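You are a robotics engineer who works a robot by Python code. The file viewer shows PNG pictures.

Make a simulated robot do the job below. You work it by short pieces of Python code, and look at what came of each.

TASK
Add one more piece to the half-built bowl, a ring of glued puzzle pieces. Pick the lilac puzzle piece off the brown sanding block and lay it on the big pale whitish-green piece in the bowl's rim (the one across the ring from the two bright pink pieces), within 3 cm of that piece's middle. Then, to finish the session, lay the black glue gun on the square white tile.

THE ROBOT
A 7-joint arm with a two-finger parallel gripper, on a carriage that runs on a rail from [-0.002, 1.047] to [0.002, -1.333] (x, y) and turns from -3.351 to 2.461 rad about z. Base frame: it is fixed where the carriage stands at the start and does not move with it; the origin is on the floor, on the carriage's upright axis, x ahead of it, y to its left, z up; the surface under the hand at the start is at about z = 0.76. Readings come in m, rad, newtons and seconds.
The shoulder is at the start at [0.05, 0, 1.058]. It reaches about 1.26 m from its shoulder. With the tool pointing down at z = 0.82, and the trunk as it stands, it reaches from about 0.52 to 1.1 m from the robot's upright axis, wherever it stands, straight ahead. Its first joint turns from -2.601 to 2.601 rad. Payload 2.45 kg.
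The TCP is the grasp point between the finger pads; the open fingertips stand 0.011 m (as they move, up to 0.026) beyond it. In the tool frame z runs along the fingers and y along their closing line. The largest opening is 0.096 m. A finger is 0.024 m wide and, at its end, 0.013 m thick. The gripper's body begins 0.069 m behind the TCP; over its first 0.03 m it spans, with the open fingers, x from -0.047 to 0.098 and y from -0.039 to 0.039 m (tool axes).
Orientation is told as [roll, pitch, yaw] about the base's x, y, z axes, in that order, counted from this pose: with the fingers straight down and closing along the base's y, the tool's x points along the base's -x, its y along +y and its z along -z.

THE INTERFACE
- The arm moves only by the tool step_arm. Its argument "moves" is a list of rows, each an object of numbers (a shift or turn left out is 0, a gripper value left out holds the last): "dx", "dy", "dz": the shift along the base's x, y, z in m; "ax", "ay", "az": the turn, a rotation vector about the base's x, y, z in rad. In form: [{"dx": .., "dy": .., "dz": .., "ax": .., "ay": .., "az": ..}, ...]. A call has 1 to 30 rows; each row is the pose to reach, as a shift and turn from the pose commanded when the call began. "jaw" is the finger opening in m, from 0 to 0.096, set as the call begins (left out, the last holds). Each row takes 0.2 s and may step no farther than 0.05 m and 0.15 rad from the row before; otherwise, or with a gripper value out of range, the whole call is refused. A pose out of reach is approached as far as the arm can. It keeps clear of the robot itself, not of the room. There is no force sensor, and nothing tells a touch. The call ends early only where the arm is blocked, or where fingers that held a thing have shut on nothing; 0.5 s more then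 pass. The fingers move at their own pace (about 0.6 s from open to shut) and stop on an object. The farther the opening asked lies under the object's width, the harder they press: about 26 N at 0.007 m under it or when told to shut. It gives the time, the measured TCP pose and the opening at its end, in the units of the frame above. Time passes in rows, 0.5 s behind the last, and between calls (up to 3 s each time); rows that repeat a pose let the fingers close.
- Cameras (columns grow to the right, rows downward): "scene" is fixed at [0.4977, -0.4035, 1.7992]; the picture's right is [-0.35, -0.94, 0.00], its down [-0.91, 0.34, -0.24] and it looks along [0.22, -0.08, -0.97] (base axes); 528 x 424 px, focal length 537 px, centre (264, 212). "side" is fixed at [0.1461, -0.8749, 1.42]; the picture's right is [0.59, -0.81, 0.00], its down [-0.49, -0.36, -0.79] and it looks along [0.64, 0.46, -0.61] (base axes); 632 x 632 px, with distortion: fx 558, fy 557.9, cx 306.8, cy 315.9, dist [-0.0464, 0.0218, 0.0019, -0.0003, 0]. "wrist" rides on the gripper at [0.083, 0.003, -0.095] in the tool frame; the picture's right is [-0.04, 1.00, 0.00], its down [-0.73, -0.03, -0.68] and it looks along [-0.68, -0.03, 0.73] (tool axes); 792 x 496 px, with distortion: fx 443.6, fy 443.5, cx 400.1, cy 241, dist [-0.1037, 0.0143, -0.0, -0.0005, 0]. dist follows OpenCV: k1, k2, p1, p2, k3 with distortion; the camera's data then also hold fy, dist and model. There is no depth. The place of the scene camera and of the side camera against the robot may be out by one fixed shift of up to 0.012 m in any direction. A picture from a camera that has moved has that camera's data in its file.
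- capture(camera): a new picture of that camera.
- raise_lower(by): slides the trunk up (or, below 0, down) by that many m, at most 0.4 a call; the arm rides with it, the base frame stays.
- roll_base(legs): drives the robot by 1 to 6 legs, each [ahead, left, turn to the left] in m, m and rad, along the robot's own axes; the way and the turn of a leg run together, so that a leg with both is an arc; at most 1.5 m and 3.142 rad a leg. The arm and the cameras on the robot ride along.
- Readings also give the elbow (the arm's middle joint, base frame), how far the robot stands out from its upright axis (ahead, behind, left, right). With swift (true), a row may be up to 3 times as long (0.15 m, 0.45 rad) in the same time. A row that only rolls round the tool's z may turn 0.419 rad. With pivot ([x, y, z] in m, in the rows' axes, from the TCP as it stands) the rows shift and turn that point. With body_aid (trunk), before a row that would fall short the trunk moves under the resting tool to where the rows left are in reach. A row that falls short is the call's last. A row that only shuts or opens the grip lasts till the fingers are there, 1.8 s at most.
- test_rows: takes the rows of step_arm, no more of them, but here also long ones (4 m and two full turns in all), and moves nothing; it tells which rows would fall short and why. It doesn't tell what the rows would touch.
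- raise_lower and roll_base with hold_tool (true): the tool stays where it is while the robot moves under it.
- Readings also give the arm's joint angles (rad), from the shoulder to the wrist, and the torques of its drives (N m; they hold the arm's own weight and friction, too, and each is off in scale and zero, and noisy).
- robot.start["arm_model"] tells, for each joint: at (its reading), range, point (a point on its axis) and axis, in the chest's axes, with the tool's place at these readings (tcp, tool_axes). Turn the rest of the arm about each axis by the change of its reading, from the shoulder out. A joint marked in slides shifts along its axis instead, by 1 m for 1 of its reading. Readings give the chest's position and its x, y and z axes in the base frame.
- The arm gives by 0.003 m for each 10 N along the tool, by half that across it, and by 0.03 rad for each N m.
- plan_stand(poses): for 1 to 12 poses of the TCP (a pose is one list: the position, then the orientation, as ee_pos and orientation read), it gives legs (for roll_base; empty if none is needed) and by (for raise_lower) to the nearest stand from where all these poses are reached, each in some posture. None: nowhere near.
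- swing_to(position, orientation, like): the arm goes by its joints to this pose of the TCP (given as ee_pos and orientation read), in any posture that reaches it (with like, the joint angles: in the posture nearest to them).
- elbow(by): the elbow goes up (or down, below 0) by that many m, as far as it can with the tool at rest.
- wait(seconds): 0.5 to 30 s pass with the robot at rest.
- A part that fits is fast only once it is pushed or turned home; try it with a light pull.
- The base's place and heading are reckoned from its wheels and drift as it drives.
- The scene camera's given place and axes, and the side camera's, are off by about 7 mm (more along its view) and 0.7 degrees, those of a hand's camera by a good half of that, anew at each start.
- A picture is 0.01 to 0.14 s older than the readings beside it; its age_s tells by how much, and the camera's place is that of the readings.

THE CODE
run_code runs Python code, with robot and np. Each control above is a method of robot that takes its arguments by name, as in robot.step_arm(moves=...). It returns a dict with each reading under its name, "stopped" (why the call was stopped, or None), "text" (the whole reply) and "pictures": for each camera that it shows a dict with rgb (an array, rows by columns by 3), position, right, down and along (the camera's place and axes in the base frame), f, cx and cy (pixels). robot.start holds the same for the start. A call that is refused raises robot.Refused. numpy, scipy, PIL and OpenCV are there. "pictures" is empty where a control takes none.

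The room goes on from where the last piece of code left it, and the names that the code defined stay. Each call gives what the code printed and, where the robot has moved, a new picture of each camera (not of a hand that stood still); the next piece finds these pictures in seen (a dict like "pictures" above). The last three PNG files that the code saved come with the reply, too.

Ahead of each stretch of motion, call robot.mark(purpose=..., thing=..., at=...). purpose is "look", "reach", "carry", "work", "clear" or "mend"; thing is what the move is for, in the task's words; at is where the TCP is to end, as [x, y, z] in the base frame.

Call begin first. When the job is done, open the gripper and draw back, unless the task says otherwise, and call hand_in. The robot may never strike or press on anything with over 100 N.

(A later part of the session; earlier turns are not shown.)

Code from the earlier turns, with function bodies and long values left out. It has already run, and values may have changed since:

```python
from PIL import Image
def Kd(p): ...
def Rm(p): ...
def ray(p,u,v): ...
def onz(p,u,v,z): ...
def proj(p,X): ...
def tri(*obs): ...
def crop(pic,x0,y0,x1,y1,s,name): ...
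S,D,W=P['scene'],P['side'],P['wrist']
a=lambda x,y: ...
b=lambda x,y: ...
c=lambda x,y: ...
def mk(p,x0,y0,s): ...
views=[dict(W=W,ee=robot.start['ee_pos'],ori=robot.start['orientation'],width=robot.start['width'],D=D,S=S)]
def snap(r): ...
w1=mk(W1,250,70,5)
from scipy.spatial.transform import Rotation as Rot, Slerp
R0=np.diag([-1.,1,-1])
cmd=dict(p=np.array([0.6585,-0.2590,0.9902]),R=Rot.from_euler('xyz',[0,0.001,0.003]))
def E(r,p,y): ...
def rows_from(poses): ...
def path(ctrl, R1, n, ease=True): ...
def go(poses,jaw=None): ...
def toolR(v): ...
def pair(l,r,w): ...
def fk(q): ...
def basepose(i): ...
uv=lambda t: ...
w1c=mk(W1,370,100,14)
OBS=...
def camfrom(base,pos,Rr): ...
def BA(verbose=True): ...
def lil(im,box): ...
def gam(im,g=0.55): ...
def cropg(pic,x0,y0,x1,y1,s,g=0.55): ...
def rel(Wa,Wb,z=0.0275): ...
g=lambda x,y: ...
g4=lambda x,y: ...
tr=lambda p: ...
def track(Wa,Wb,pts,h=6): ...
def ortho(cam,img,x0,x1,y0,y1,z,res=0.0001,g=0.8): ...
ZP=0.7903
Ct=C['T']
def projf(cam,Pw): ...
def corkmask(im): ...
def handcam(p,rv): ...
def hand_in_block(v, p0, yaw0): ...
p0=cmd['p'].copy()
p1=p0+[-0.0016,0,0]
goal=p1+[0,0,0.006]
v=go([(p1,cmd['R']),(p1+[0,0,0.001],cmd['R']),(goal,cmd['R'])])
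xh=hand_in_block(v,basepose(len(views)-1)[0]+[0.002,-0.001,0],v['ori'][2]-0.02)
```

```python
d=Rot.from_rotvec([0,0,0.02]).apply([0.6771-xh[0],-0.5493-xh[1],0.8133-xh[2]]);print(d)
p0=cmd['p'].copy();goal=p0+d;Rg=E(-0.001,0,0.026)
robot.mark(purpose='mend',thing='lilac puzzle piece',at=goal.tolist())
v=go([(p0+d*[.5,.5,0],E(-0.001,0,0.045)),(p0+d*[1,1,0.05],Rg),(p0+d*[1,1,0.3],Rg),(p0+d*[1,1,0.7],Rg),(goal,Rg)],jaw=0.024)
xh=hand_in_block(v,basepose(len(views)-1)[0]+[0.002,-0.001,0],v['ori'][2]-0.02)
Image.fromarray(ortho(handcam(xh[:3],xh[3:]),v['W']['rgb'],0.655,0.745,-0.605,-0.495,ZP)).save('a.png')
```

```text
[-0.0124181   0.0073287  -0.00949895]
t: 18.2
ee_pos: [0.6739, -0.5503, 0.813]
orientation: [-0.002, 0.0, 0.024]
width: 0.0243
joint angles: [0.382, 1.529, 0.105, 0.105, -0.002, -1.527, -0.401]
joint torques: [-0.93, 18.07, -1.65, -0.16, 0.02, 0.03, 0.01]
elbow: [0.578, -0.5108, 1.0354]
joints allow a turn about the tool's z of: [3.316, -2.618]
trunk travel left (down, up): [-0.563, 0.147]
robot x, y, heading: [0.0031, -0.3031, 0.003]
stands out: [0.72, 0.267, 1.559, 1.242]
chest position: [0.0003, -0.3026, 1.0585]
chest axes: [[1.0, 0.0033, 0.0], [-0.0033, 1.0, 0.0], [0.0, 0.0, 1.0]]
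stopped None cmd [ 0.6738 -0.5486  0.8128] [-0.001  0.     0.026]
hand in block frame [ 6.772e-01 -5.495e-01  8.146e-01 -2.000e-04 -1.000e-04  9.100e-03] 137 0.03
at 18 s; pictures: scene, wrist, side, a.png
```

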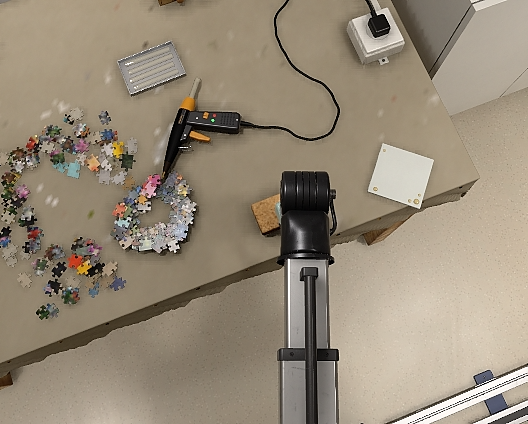

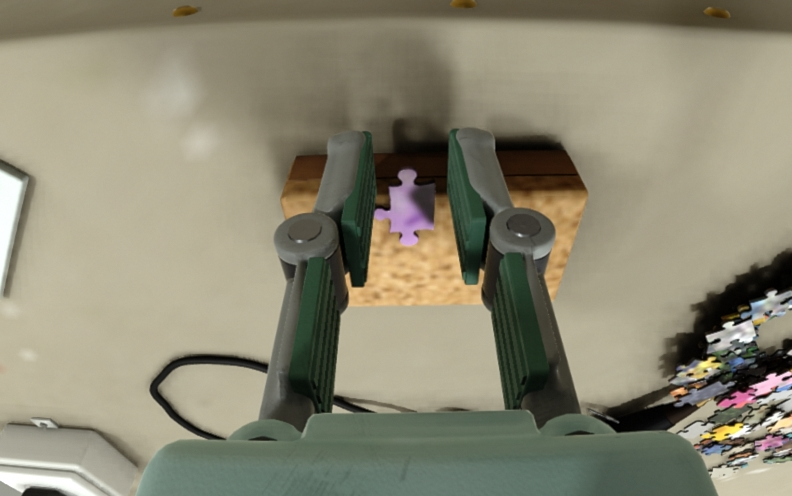

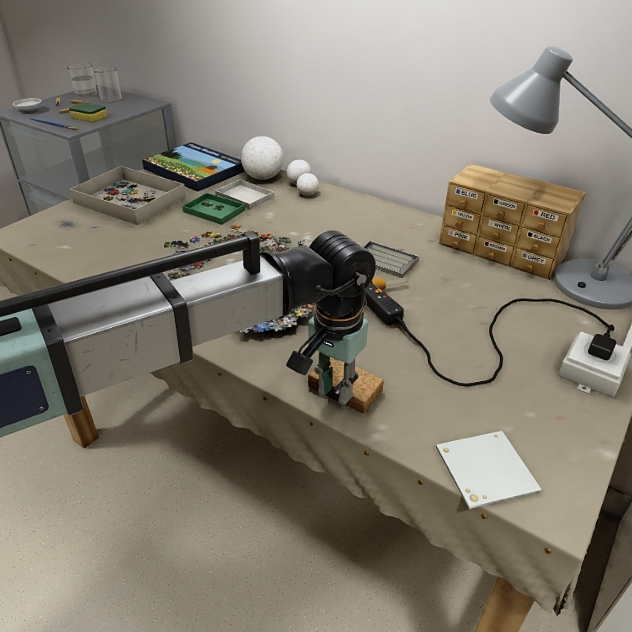

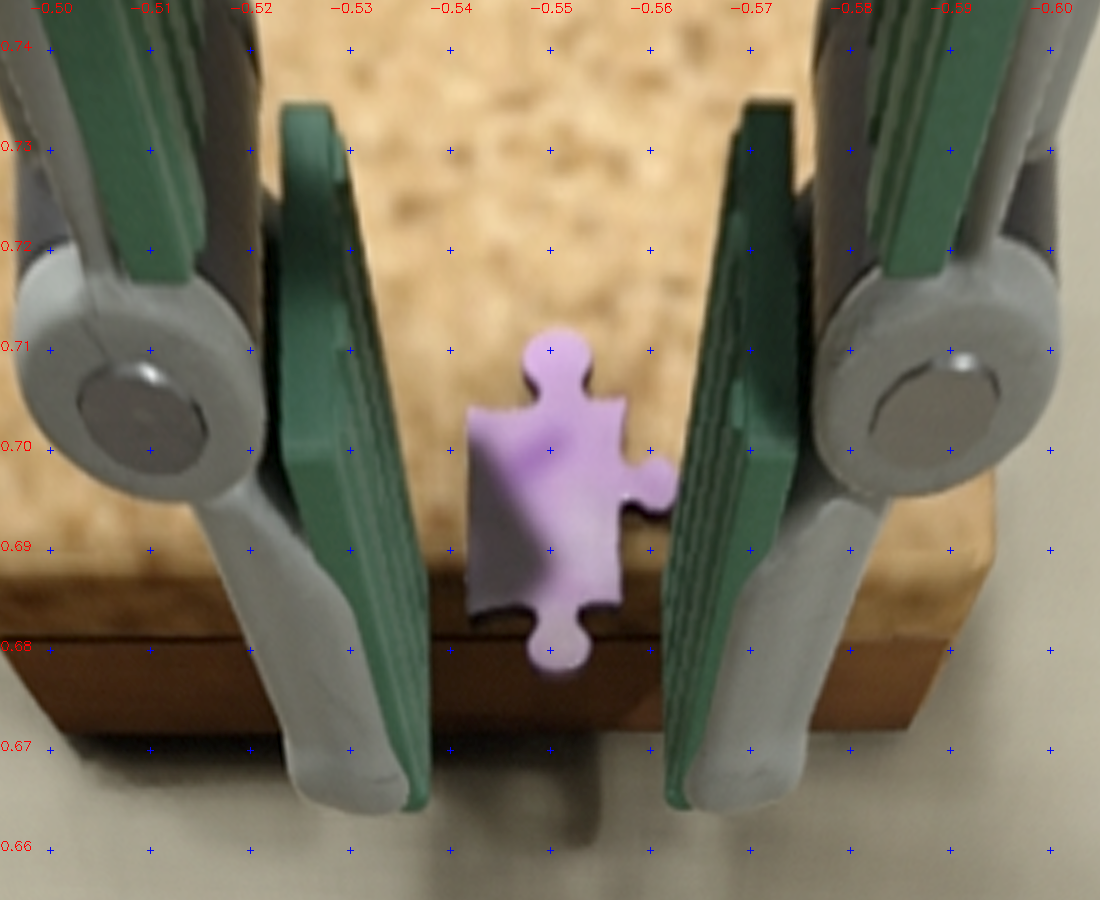

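```python
goal=cmd['p']+[0.0004,0,-0.002]
robot.mark(purpose='mend',thing='lilac puzzle piece',at=goal.tolist())
v=go([(goal,cmd['R'])]);Wp=v['W']
xh=hand_in_block(v,basepose(len(views)-1)[0]+[0.002,-0.001,0],v['ori'][2]-0.02)
if xh[2]<0.8135:
    v=go([(goal,cmd['R'])],jaw=0.0125)
    xh=hand_in_block(v,basepose(len(views)-1)[0]+[0.002,-0.001,0],v['ori'][2]-0.02)
Image.fromarray(ortho(handcam(xh[:3],xh[3:]),v['W']['rgb'],0.655,0.745,-0.605,-0.495,ZP)).save('a.png')
```

```text
t: 18.7
ee_pos: [0.6733, -0.5492, 0.8107]
orientation: [-0.002, 0.0, 0.024]
width: 0.0243
joint angles: [0.382, 1.527, 0.105, 0.105, -0.002, -1.524, -0.401]
joint torques: [-1.01, 18.15, -1.43, -0.04, 0.04, 0.03, 0.06]
elbow: [0.5787, -0.5131, 1.0337]
joints allow a turn about the tool's z of: [3.316, -2.618]
trunk travel left (down, up): [-0.563, 0.147]
robot x, y, heading: [0.0031, -0.3031, 0.003]
stands out: [0.72, 0.267, 1.559, 1.242]
chest position: [0.0003, -0.3026, 1.0585]
chest axes: [[1.0, 0.0033, 0.0], [-0.0033, 1.0, 0.0], [0.0, 0.0, 1.0]]
stopped None cmd [ 0.6742 -0.5486  0.8108] [-0.001  0.     0.026]
hand in block frame [ 6.771e-01 -5.494e-01  8.124e-01 -5.000e-04 -1.000e-04  7.400e-03] 143 0.04
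t: 19.4
ee_pos: [0.6742, -0.5499, 0.8125]
orientation: [-0.002, 0.0, 0.024]
width: 0.0155
joint angles: [0.382, 1.527, 0.106, 0.106, -0.002, -1.524, -0.401]
joint torques: [-0.75, 18.52, -1.76, -0.24, 0.01, -0.03, 0.03]
elbow: [0.5816, -0.5107, 1.0309]
joints allow a turn about the tool's z of: [3.316, -2.618]
trunk travel left (down, up): [-0.563, 0.147]
robot x, y, heading: [0.0031, -0.3031, 0.003]
stands out: [0.721, 0.267, 1.559, 1.242]
chest position: [0.0003, -0.3026, 1.0585]
chest axes: [[1.0, 0.0033, 0.0], [-0.0033, 1.0, 0.0], [0.0, 0.0, 1.0]]
stopped None cmd [ 0.6742 -0.5486  0.8108] [-0.001  0.     0.026]
hand in block frame [ 6.783e-01 -5.499e-01  8.121e-01 -6.000e-04 -3.000e-04  7.700e-03] 115 0.04
at 19 s; pictures: scene, wrist, side, a.png
```

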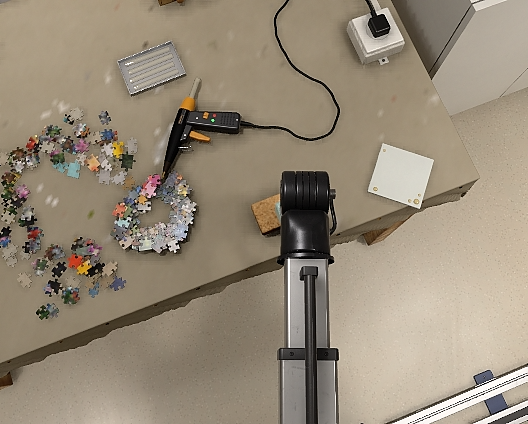

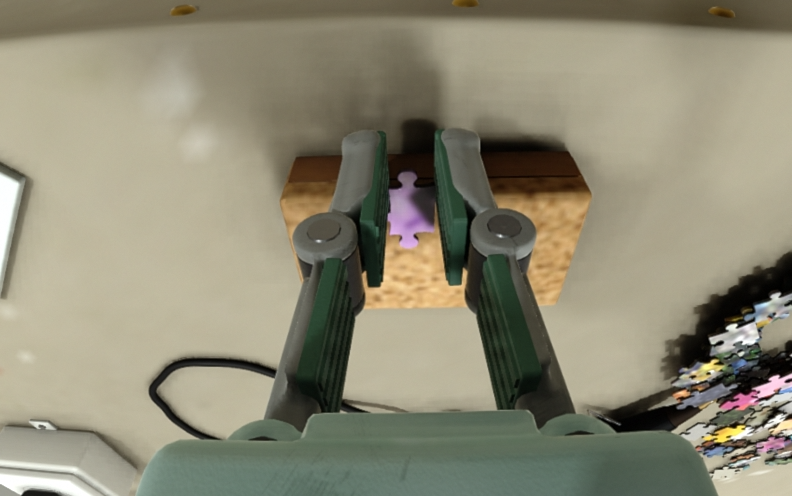

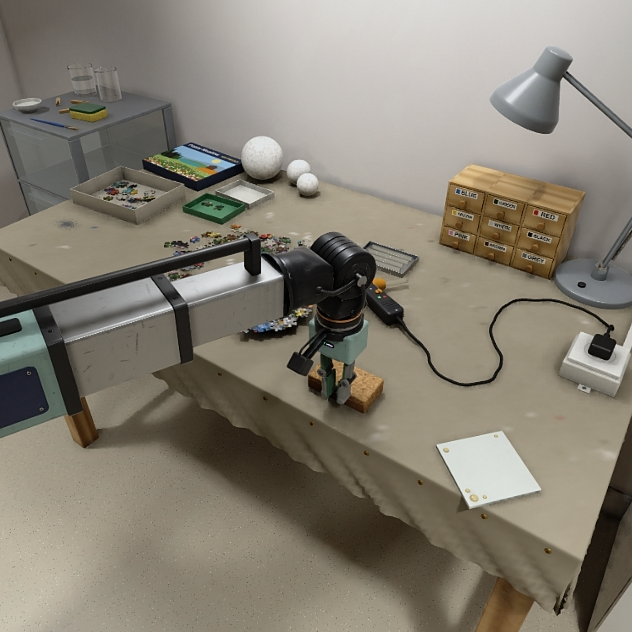

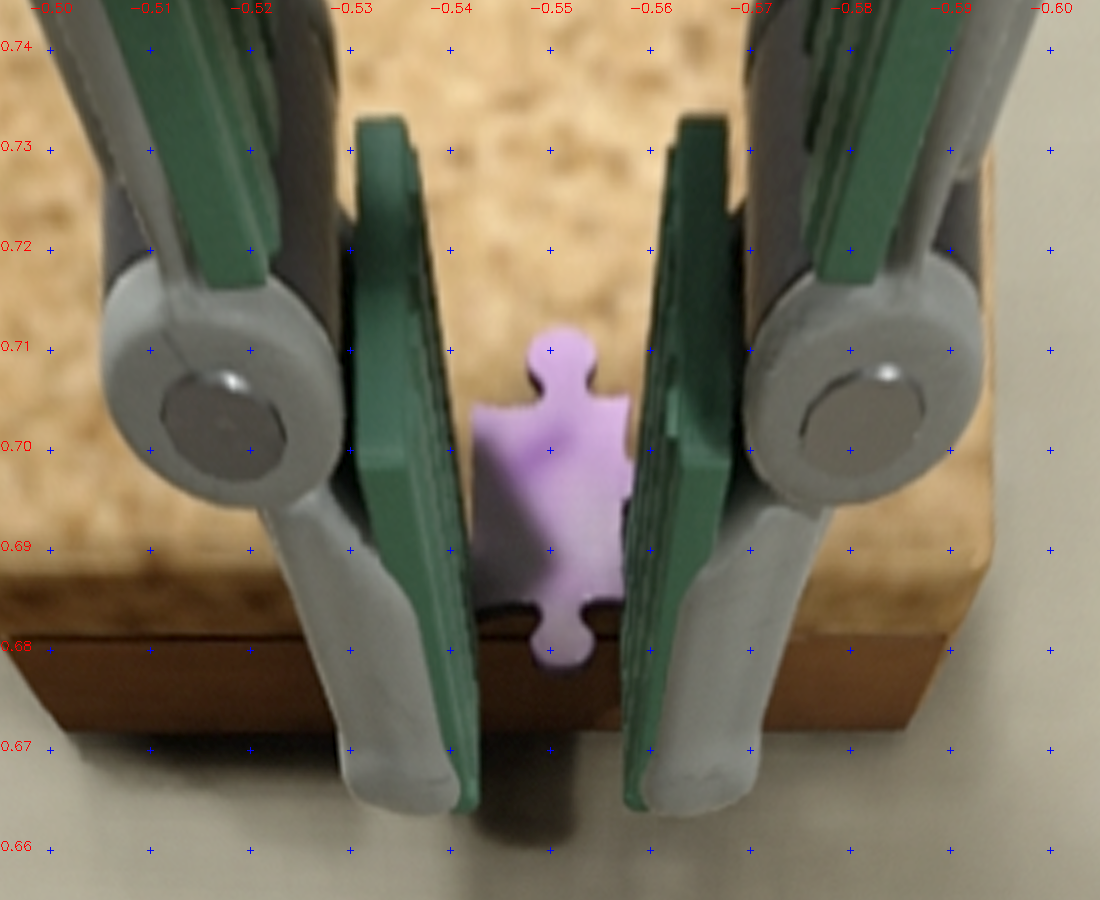

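```python
Wg=views[-1]['W'];ig=len(views)-1
Rp=E(0,0.17,-0.5)
offp=np.array([0.0167,-0.0005,-0.0236])   # underside middle of the lilac piece from the TCP
tgt=np.array([0.7485,-0.2655,0.776])
fin=tgt+[0,0,0.005]-Rp.apply(offp);print(fin)
robot.mark(purpose='carry',thing='lilac puzzle piece',at=fin.tolist())
v=go([(cmd['p']+[-0.0005,0,0.005],cmd['R']),(cmd['p']+[0,0,0.016],cmd['R'])])
l0,l1=lil(Wg['rgb'],(380,150,445,270)),lil(v['W']['rgb'],(380,150,445,270));print(l0,l1)
if abs(l0[1]-l1[1])<4 and v['width']>0.0145:
    hov=fin+[0,0,0.022]
    v=go(path([cmd['p']+[0.005,0.03,0.03],hov+[-0.005,-0.04,0.035],hov],Rp,11))
Image.fromarray(cropg(v['W'],250,70,570,300,4,0.8)).save('a.png')
```

```text
[ 0.73779928 -0.25908442  0.80708515]
t: 20.2
ee_pos: [0.6739, -0.5487, 0.827]
orientation: [-0.002, 0.0, 0.024]
width: 0.0155
joint angles: [0.382, 1.55, 0.105, 0.105, -0.002, -1.548, -0.401]
joint torques: [-0.9, 18.91, -0.83, 0.24, 0.06, -0.12, 0.06]
elbow: [0.5826, -0.5144, 1.0485]
joints allow a turn about the tool's z of: [3.316, -2.618]
trunk travel left (down, up): [-0.563, 0.147]
robot x, y, heading: [0.0031, -0.3031, 0.003]
stands out: [0.72, 0.267, 1.559, 1.242]
chest position: [0.0003, -0.3026, 1.0585]
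chest axes: [[1.0, 0.0033, 0.0], [-0.0033, 1.0, 0.0], [0.0, 0.0, 1.0]]
stopped None cmd [ 0.6742 -0.5486  0.8268] [-0.001  0.     0.026]
(np.float64(405.2743243243243), np.float64(217.53108108108108), np.int64(1480)) (np.float64(405.58177117000645), np.float64(216.76212023270847), np.int64(1547))
t: 22.9
ee_pos: [0.7383, -0.2602, 0.8288]
orientation: [0.002, 0.174, -0.503]
width: 0.0155
joint angles: [-0.03, 1.55, 0.131, 0.131, 0.091, -1.696, 0.539]
joint torques: [-1.29, 19.33, -0.5, 0.53, 0.28, -0.14, 0.05]
elbow: [0.6717, -0.2812, 1.0423]
joints allow a turn about the tool's z of: [2.443, -3.491]
trunk travel left (down, up): [-0.563, 0.147]
robot x, y, heading: [0.0031, -0.3031, 0.003]
stands out: [0.814, 0.267, 1.559, 1.242]
chest position: [0.0003, -0.3026, 1.0585]
chest axes: [[1.0, 0.0033, 0.0], [-0.0033, 1.0, 0.0], [0.0, 0.0, 1.0]]
stopped None cmd [ 0.7378 -0.2591  0.8291] [-0.    0.17 -0.5 ]
at 23 s; pictures: scene, wrist, side, a.png
```

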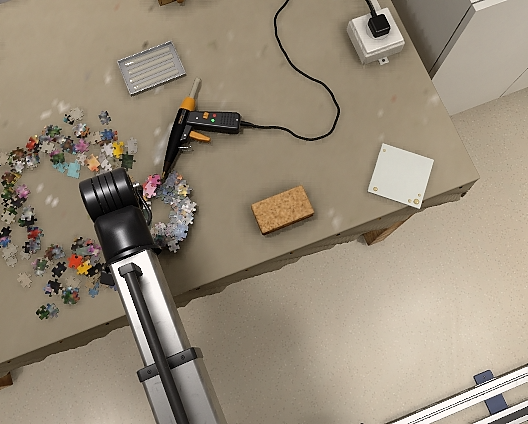

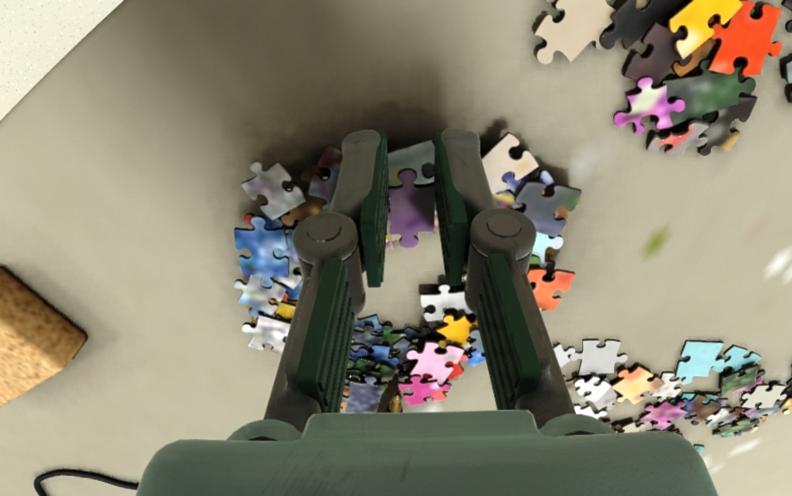

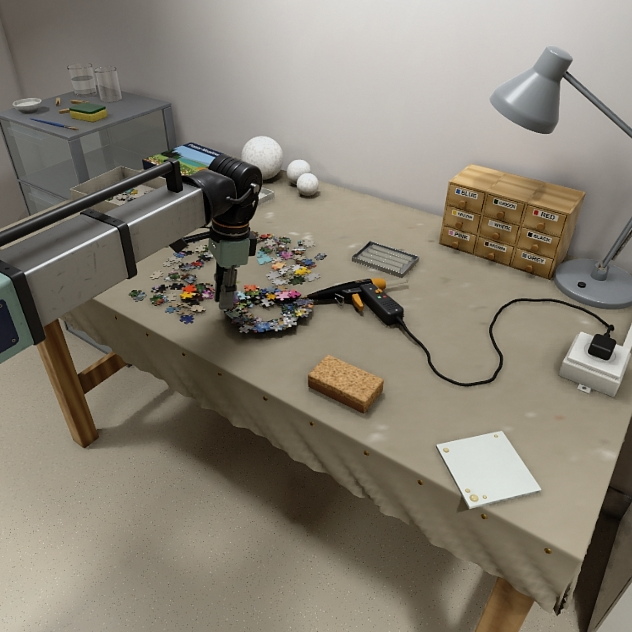

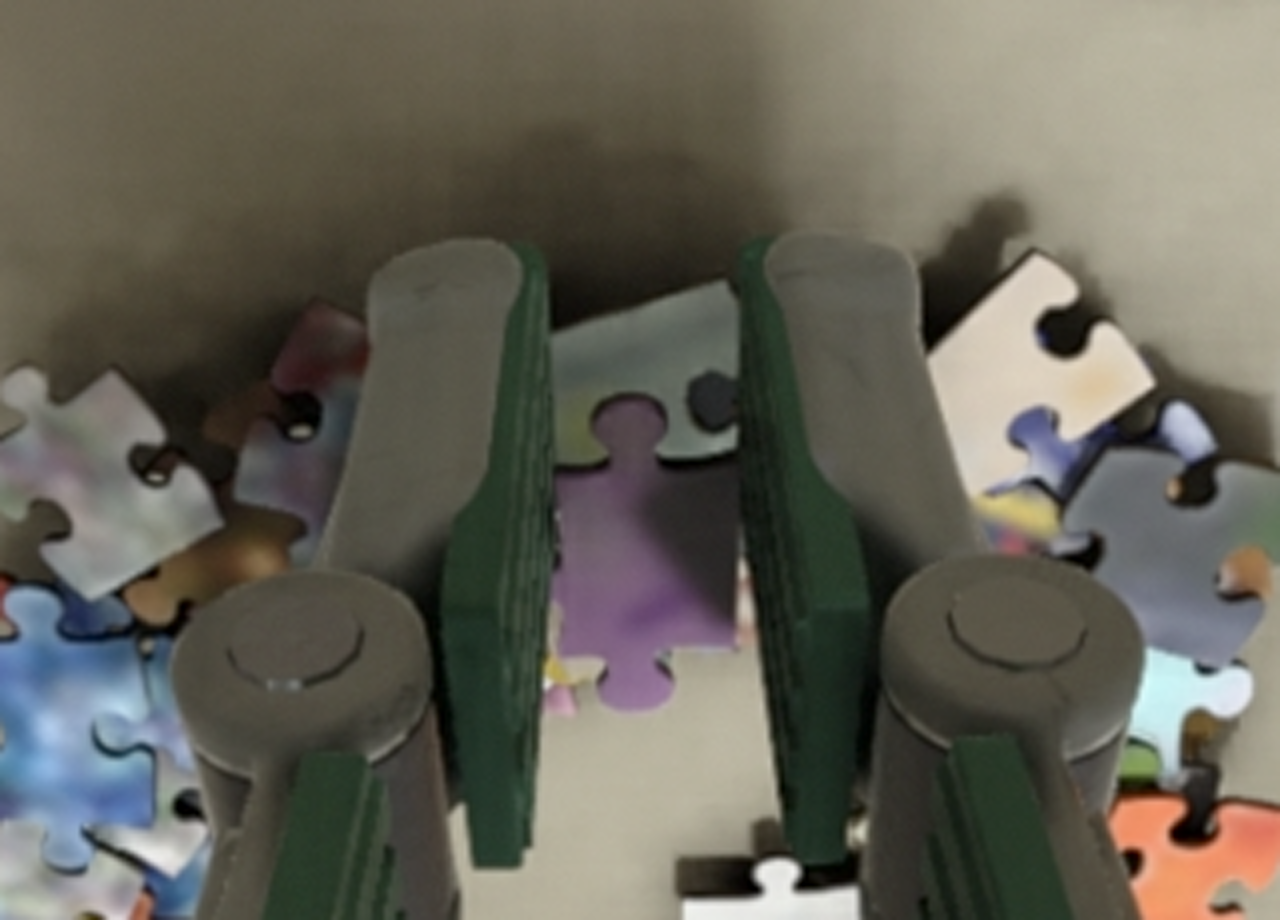

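```python
ih=len(views)-1;Wh=views[ih]['W'];wh=mk(Wh,250,70,4)
OBS['tgB'][ih]=wh(727,280);OBS['tgH'][ih]=wh(715,402)
OBS['purp']={ih:wh(316,300),1:w1(605,141),0:c(42,168)}
OBS['purp2']={ih:wh(234,498),1:w1(486,224)}
OBS['bei1']={ih:wh(1036,250),1:w1(1011,308),0:c(384,268)}
OBS['bei2']={ih:wh(1157,383),1:w1(1038,412),0:c(444,341)}
OBS['wh1']={ih:wh(112,368),1:w1(463,114)};OBS['wh2']={ih:wh(223,527),1:w1(471,238)}
C,H,X=BA(False)
for n in ('tgA','tgB','tgH','tgK','purp','purp2','bei1','bei2','wh1','wh2','pink'): print(n,X[n].round(4))
print('hand',H[ih][0].round(4),'cmd',cmd['p'].round(4),C['T']['position'],Ct['position'])
Rh=H[ih][1]@R0
print('piece underside',H[ih][0]+Rh@offp,'tip far corner',H[ih][0]+Rh@[0.012,0,-0.0283],'far knob',H[ih][0]+Rh@(offp+[0.017,0,-0.001]))
print(tri((C[0],*c(240,281)[1:]),(C[1],*w1c(562,465)[1:])),tri((C[0],*c(298,284)[1:]),(C[1],*w1c(825,490)[1:])))
```

```text
tgA [ 0.7374 -0.2751  0.7747]
tgB [ 0.743  -0.2507  0.7735]
tgH [ 0.753  -0.2577  0.775 ]
tgK [ 0.7633 -0.2716  0.7743]
purp [ 0.7236 -0.2848  0.7775]
purp2 [ 0.7367 -0.3044  0.7769]
bei1 [ 0.7555 -0.2236  0.7731]
bei2 [ 0.7744 -0.2184  0.7734]
wh1 [ 0.7189 -0.306   0.7771]
wh2 [ 0.7383 -0.3068  0.7782]
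pink [ 0.8501 -0.3077  0.7775]
hand [ 0.7397 -0.2587  0.8298] cmd [ 0.7378 -0.2591  0.8291] [ 0.07937814 -0.00068791 -0.0951494 ] [ 0.07934045 -0.00066671 -0.09518781]
piece underside [ 0.75036693 -0.26498017  0.80366787] tip far corner [ 0.74584772 -0.26191814  0.79984286] far knob [ 0.76491243 -0.27293461  0.79977486]
(array([ 0.755 , -0.2569,  0.7752]), [0.0, 0.0]) (array([ 0.7559, -0.2422,  0.7768]), [0.0002, 0.0002])
at 23 s; pictures: none, as the robot has not moved
```

```python
goal=cmd['p']+[-0.001,0.0005,-0.0235]
robot.mark(purpose='carry',thing='lilac puzzle piece',at=goal.tolist())
v=go(path([goal],cmd['R'],4))
Image.fromarray(cropg(v['W'],250,70,570,300,4,0.6)).save('a.png')
Image.fromarray(cropg(v['D'],195,265,295,350,10,0.8)).save('b.png')
```

```text
t: 24.1
ee_pos: [0.7379, -0.2593, 0.8067]
orientation: [0.004, 0.173, -0.502]
width: 0.0155
joint angles: [-0.03, 1.518, 0.131, 0.131, 0.091, -1.665, 0.536]
joint torques: [-0.27, 18.89, -2.05, -0.41, 0.07, -0.14, 0.0]
elbow: [0.6709, -0.2828, 1.0237]
joints allow a turn about the tool's z of: [2.443, -3.491]
trunk travel left (down, up): [-0.563, 0.147]
robot x, y, heading: [0.0031, -0.3031, 0.003]
stands out: [0.812, 0.267, 1.559, 1.242]
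chest position: [0.0002, -0.3026, 1.0585]
chest axes: [[1.0, 0.0033, 0.0001], [-0.0033, 1.0, 0.0], [-0.0001, 0.0, 1.0]]
stopped None cmd [ 0.7368 -0.2586  0.8056] [-0.    0.17 -0.5 ]
at 24 s; pictures: scene, wrist, side, a.png, b.png
```

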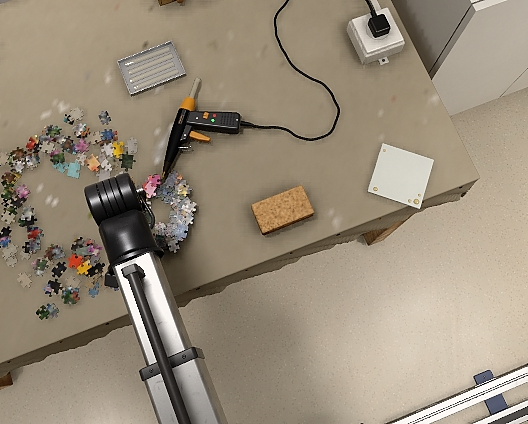

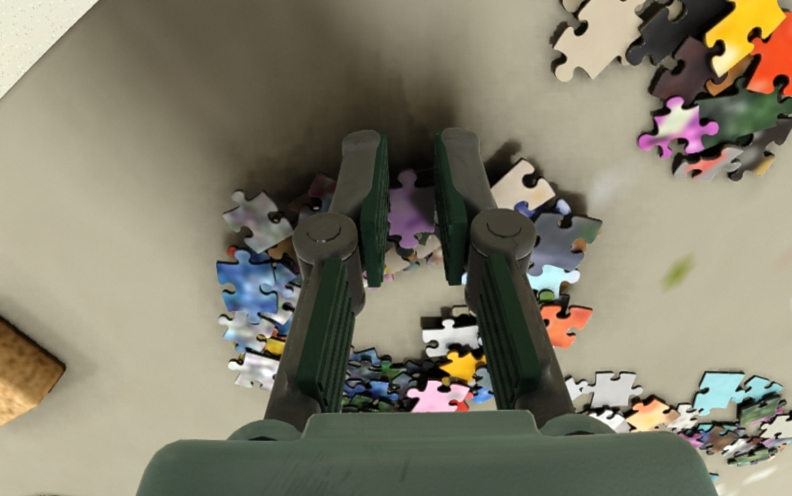

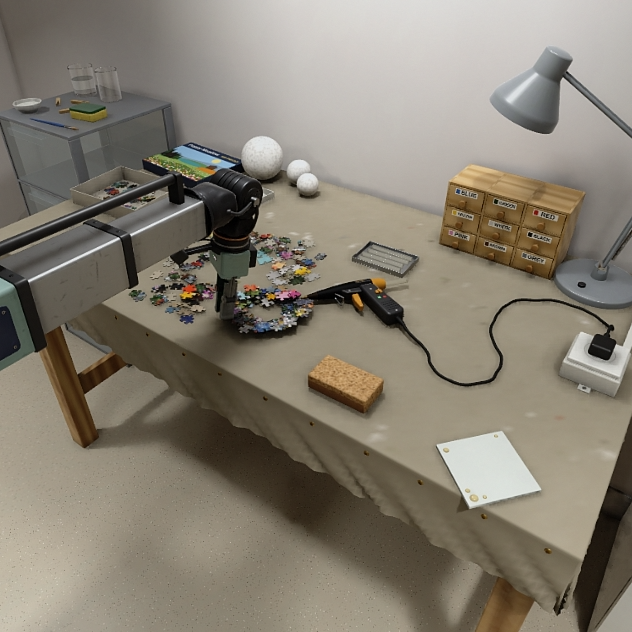

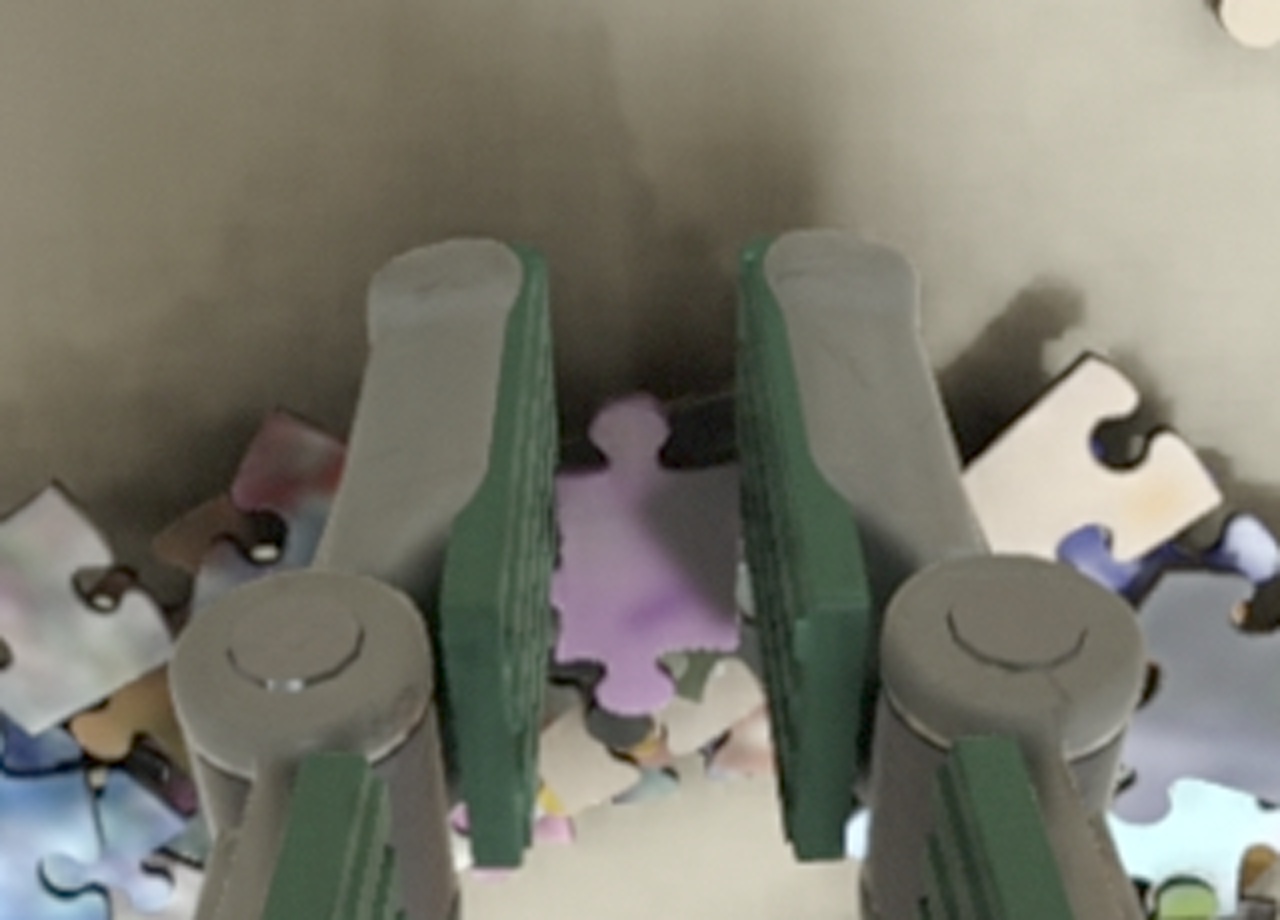

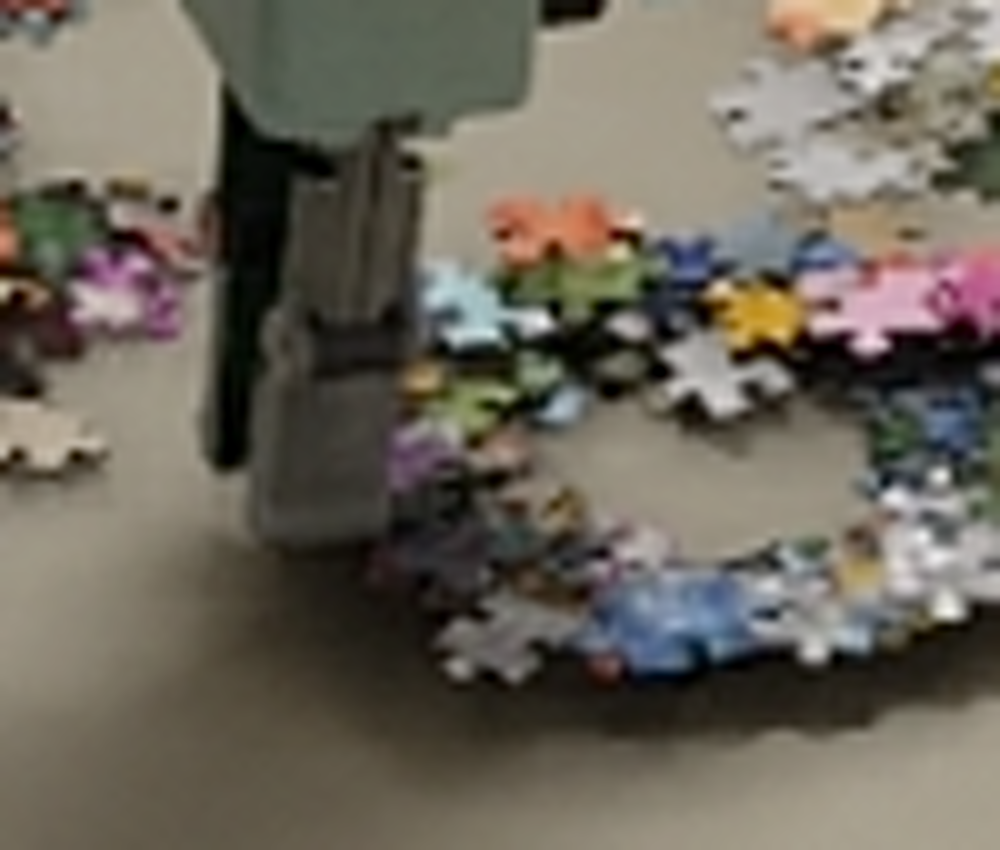

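```python
robot.mark(purpose='clear',thing='lilac puzzle piece',at=cmd['p'].tolist())
v=go([(cmd['p'].copy(),cmd['R'])],jaw=0.023)
Image.fromarray(cropg(v['W'],250,70,570,300,4,0.6)).save('a.png')
Image.fromarray(ortho(C['S'],v['S']['rgb'],0.82,1.06,-0.60,-0.28,0.78,res=0.00025)).save('b.png')
Image.fromarray(ortho(C['S'],v['S']['rgb'],0.58,1.16,-0.98,-0.22,0.765,res=0.0006)).save('c.png')
```

```text
t: 24.7
ee_pos: [0.7377, -0.2592, 0.8071]
orientation: [-0.003, 0.17, -0.502]
width: 0.0227
joint angles: [-0.031, 1.518, 0.131, 0.131, 0.084, -1.669, 0.539]
joint torques: [-0.91, 18.38, -2.05, -0.4, 0.07, -0.1, 0.06]
elbow: [0.6693, -0.2776, 1.025]
joints allow a turn about the tool's z of: [2.443, -3.491]
trunk travel left (down, up): [-0.563, 0.147]
robot x, y, heading: [0.0031, -0.3031, 0.003]
stands out: [0.813, 0.267, 1.559, 1.242]
chest position: [0.0001, -0.3026, 1.0585]
chest axes: [[1.0, 0.0033, 0.0001], [-0.0033, 1.0, 0.0], [-0.0001, 0.0, 1.0]]
stopped None cmd [ 0.7368 -0.2586  0.8056] [-0.    0.17 -0.5 ]
at 25 s; pictures: scene, wrist, side, a.png, b.png, c.png
```

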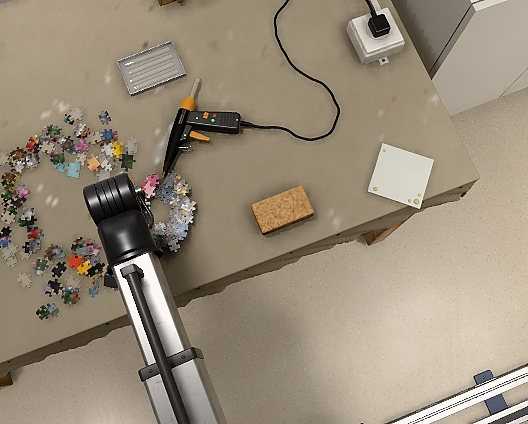

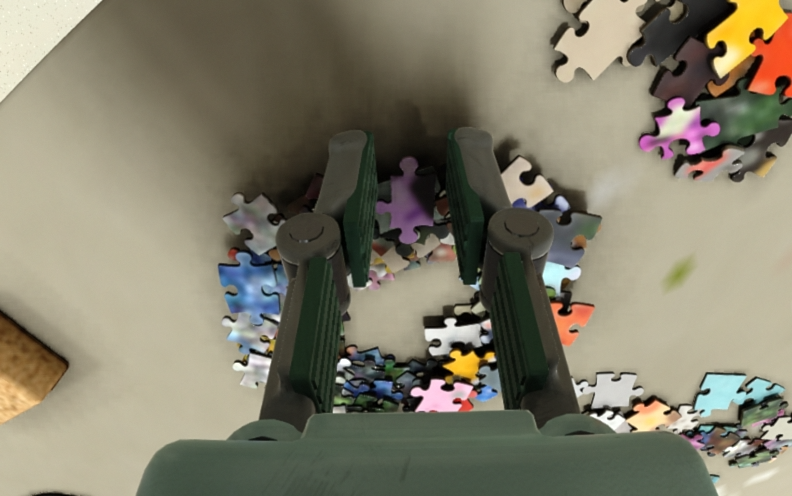

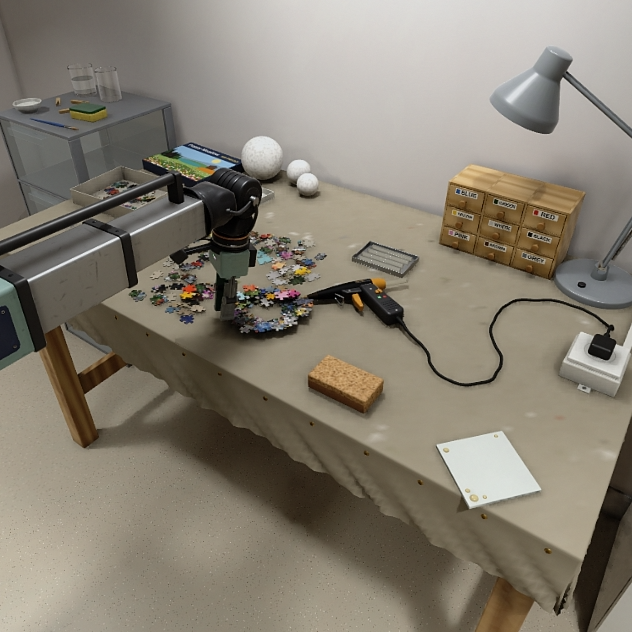

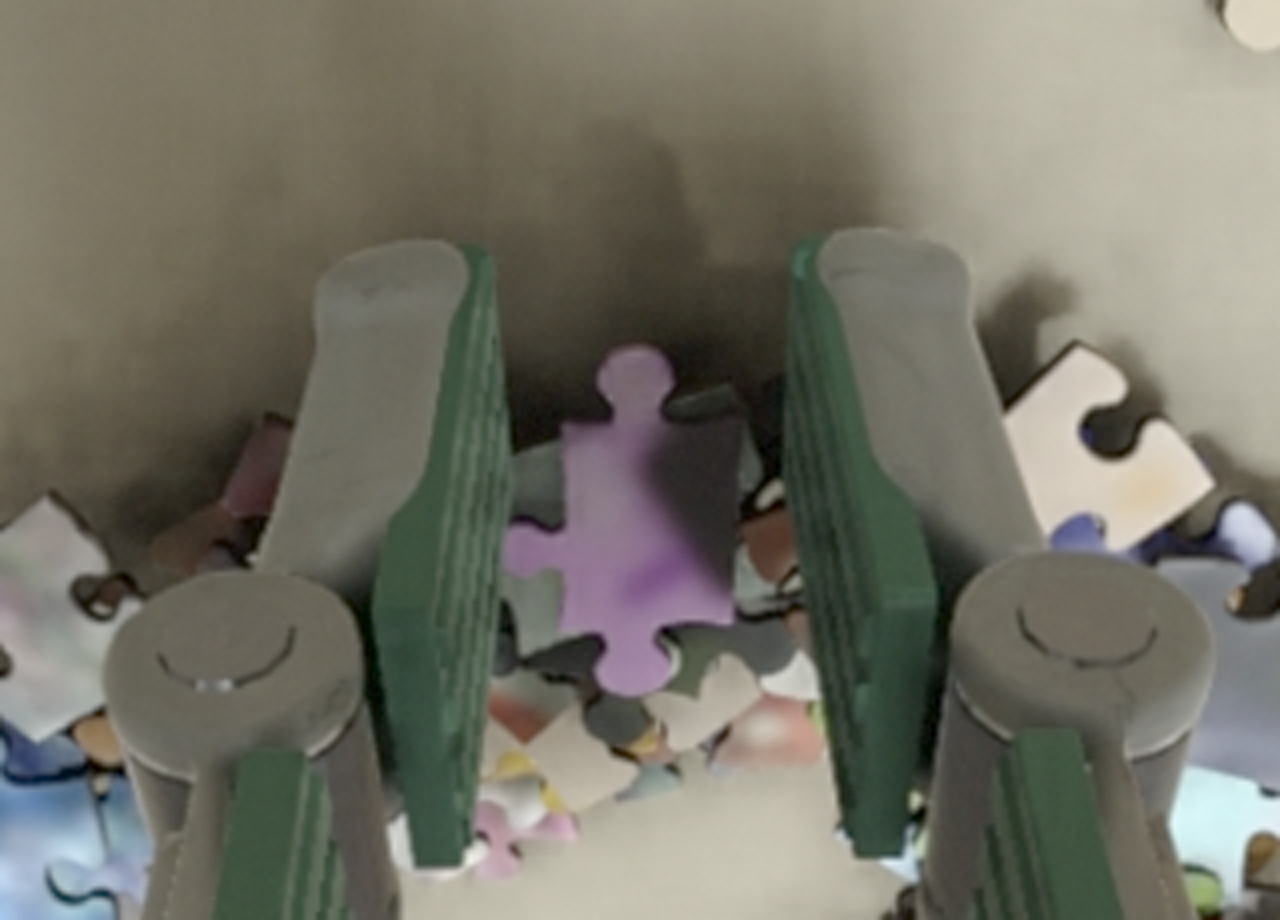

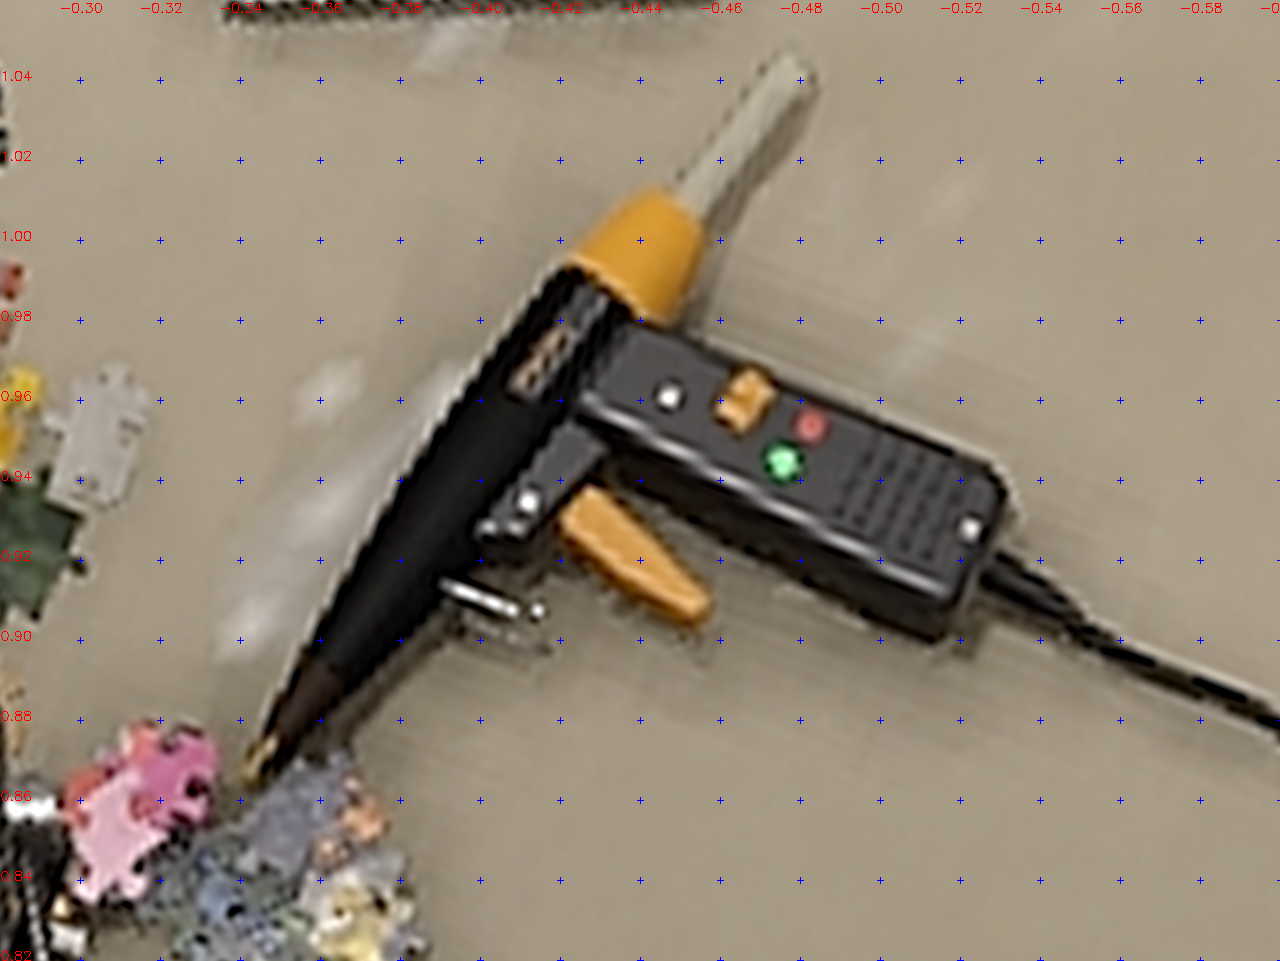

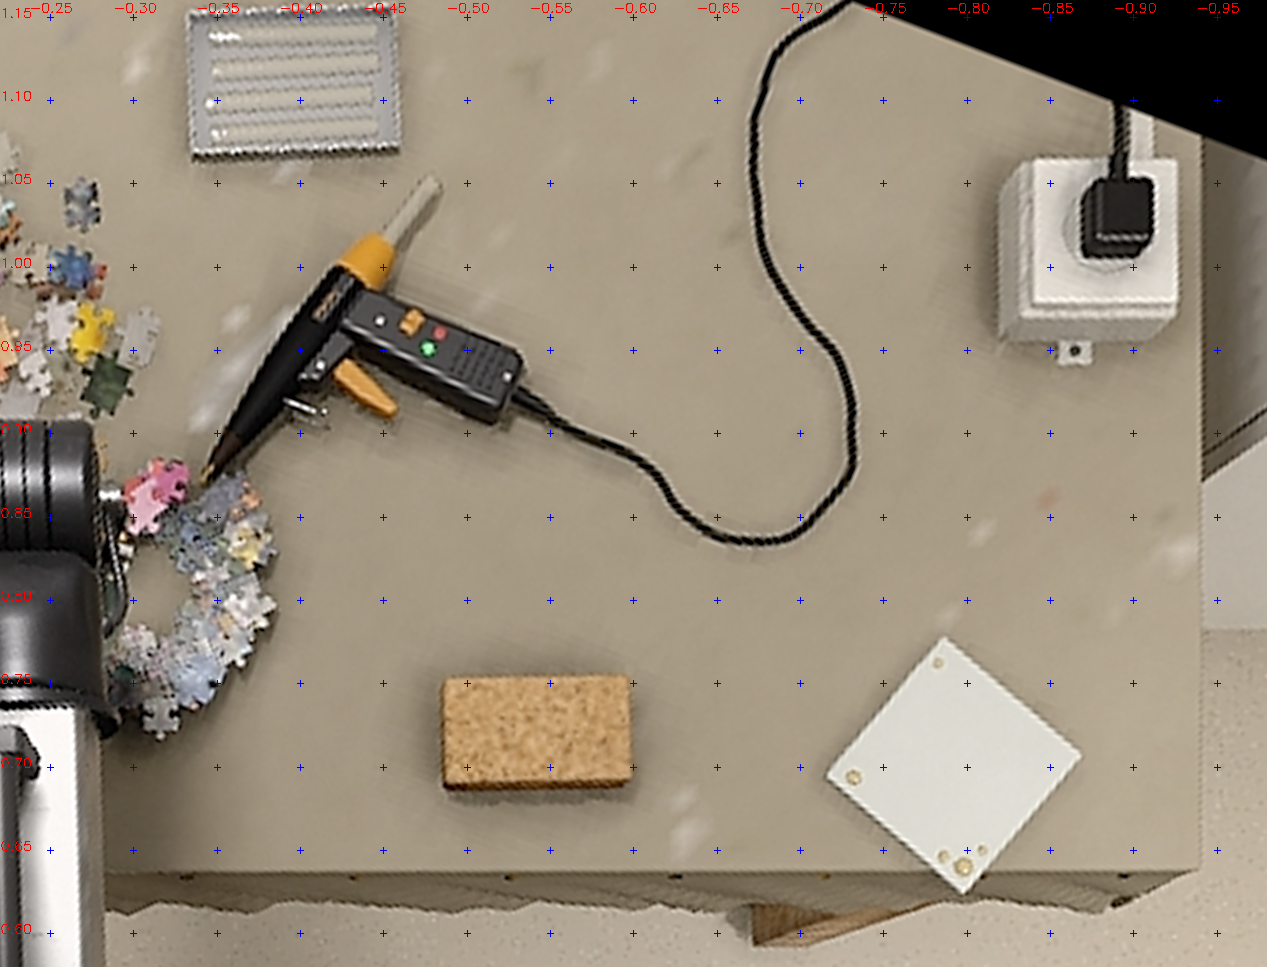

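```python
p0=cmd['p'].copy();goal=p0+[-0.002,0.001,0.04]
robot.mark(purpose='clear',thing='lilac puzzle piece',at=goal.tolist())
v=go([(p0+[0,0,0.003],cmd['R']),(p0+[-0.001,0.0005,0.011],cmd['R']),(p0+[-0.002,0.001,0.025],E(0,0.15,-0.52)),(goal,E(0,0.12,-0.6))])
ic=len(views)-1;Wc=v['W']
def camnow(i):
    p,Rt=basepose(i);return camfrom(W,p+Rt@C['T']['position'],Rm(C['T'])@Rt.T)
Image.fromarray(ortho(camnow(ic),Wc['rgb'],0.705,0.795,-0.325,-0.205,0.776,g=0.6)).save('a.png')
Image.fromarray(cropg(v['D'],205,265,325,350,10,0.8)).save('b.png')
Image.fromarray(ortho(C[4],views[4]['W']['rgb'],0.88,1.0,-0.55,-0.39,0.7898,res=0.000125)).save('c.png')
```

```text
t: 26.0
ee_pos: [0.7349, -0.2581, 0.846]
orientation: [0.001, 0.122, -0.603]
width: 0.0227
joint angles: [-0.037, 1.574, 0.124, 0.124, 0.073, -1.672, 0.646]
joint torques: [-0.74, 19.53, -0.04, 0.88, 0.22, -0.08, 0.13]
elbow: [0.6568, -0.2763, 1.0635]
joints allow a turn about the tool's z of: [2.269, -3.665]
trunk travel left (down, up): [-0.563, 0.147]
robot x, y, heading: [0.0031, -0.3031, 0.003]
stands out: [0.798, 0.267, 1.559, 1.242]
chest position: [0.0003, -0.3026, 1.0585]
chest axes: [[1.0, 0.0033, 0.0], [-0.0033, 1.0, 0.0], [0.0, 0.0, 1.0]]
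stopped None cmd [ 0.7348 -0.2576  0.8456] [ 0.    0.12 -0.6 ]
at 26 s; pictures: scene, wrist, side, a.png, b.png, c.png
```

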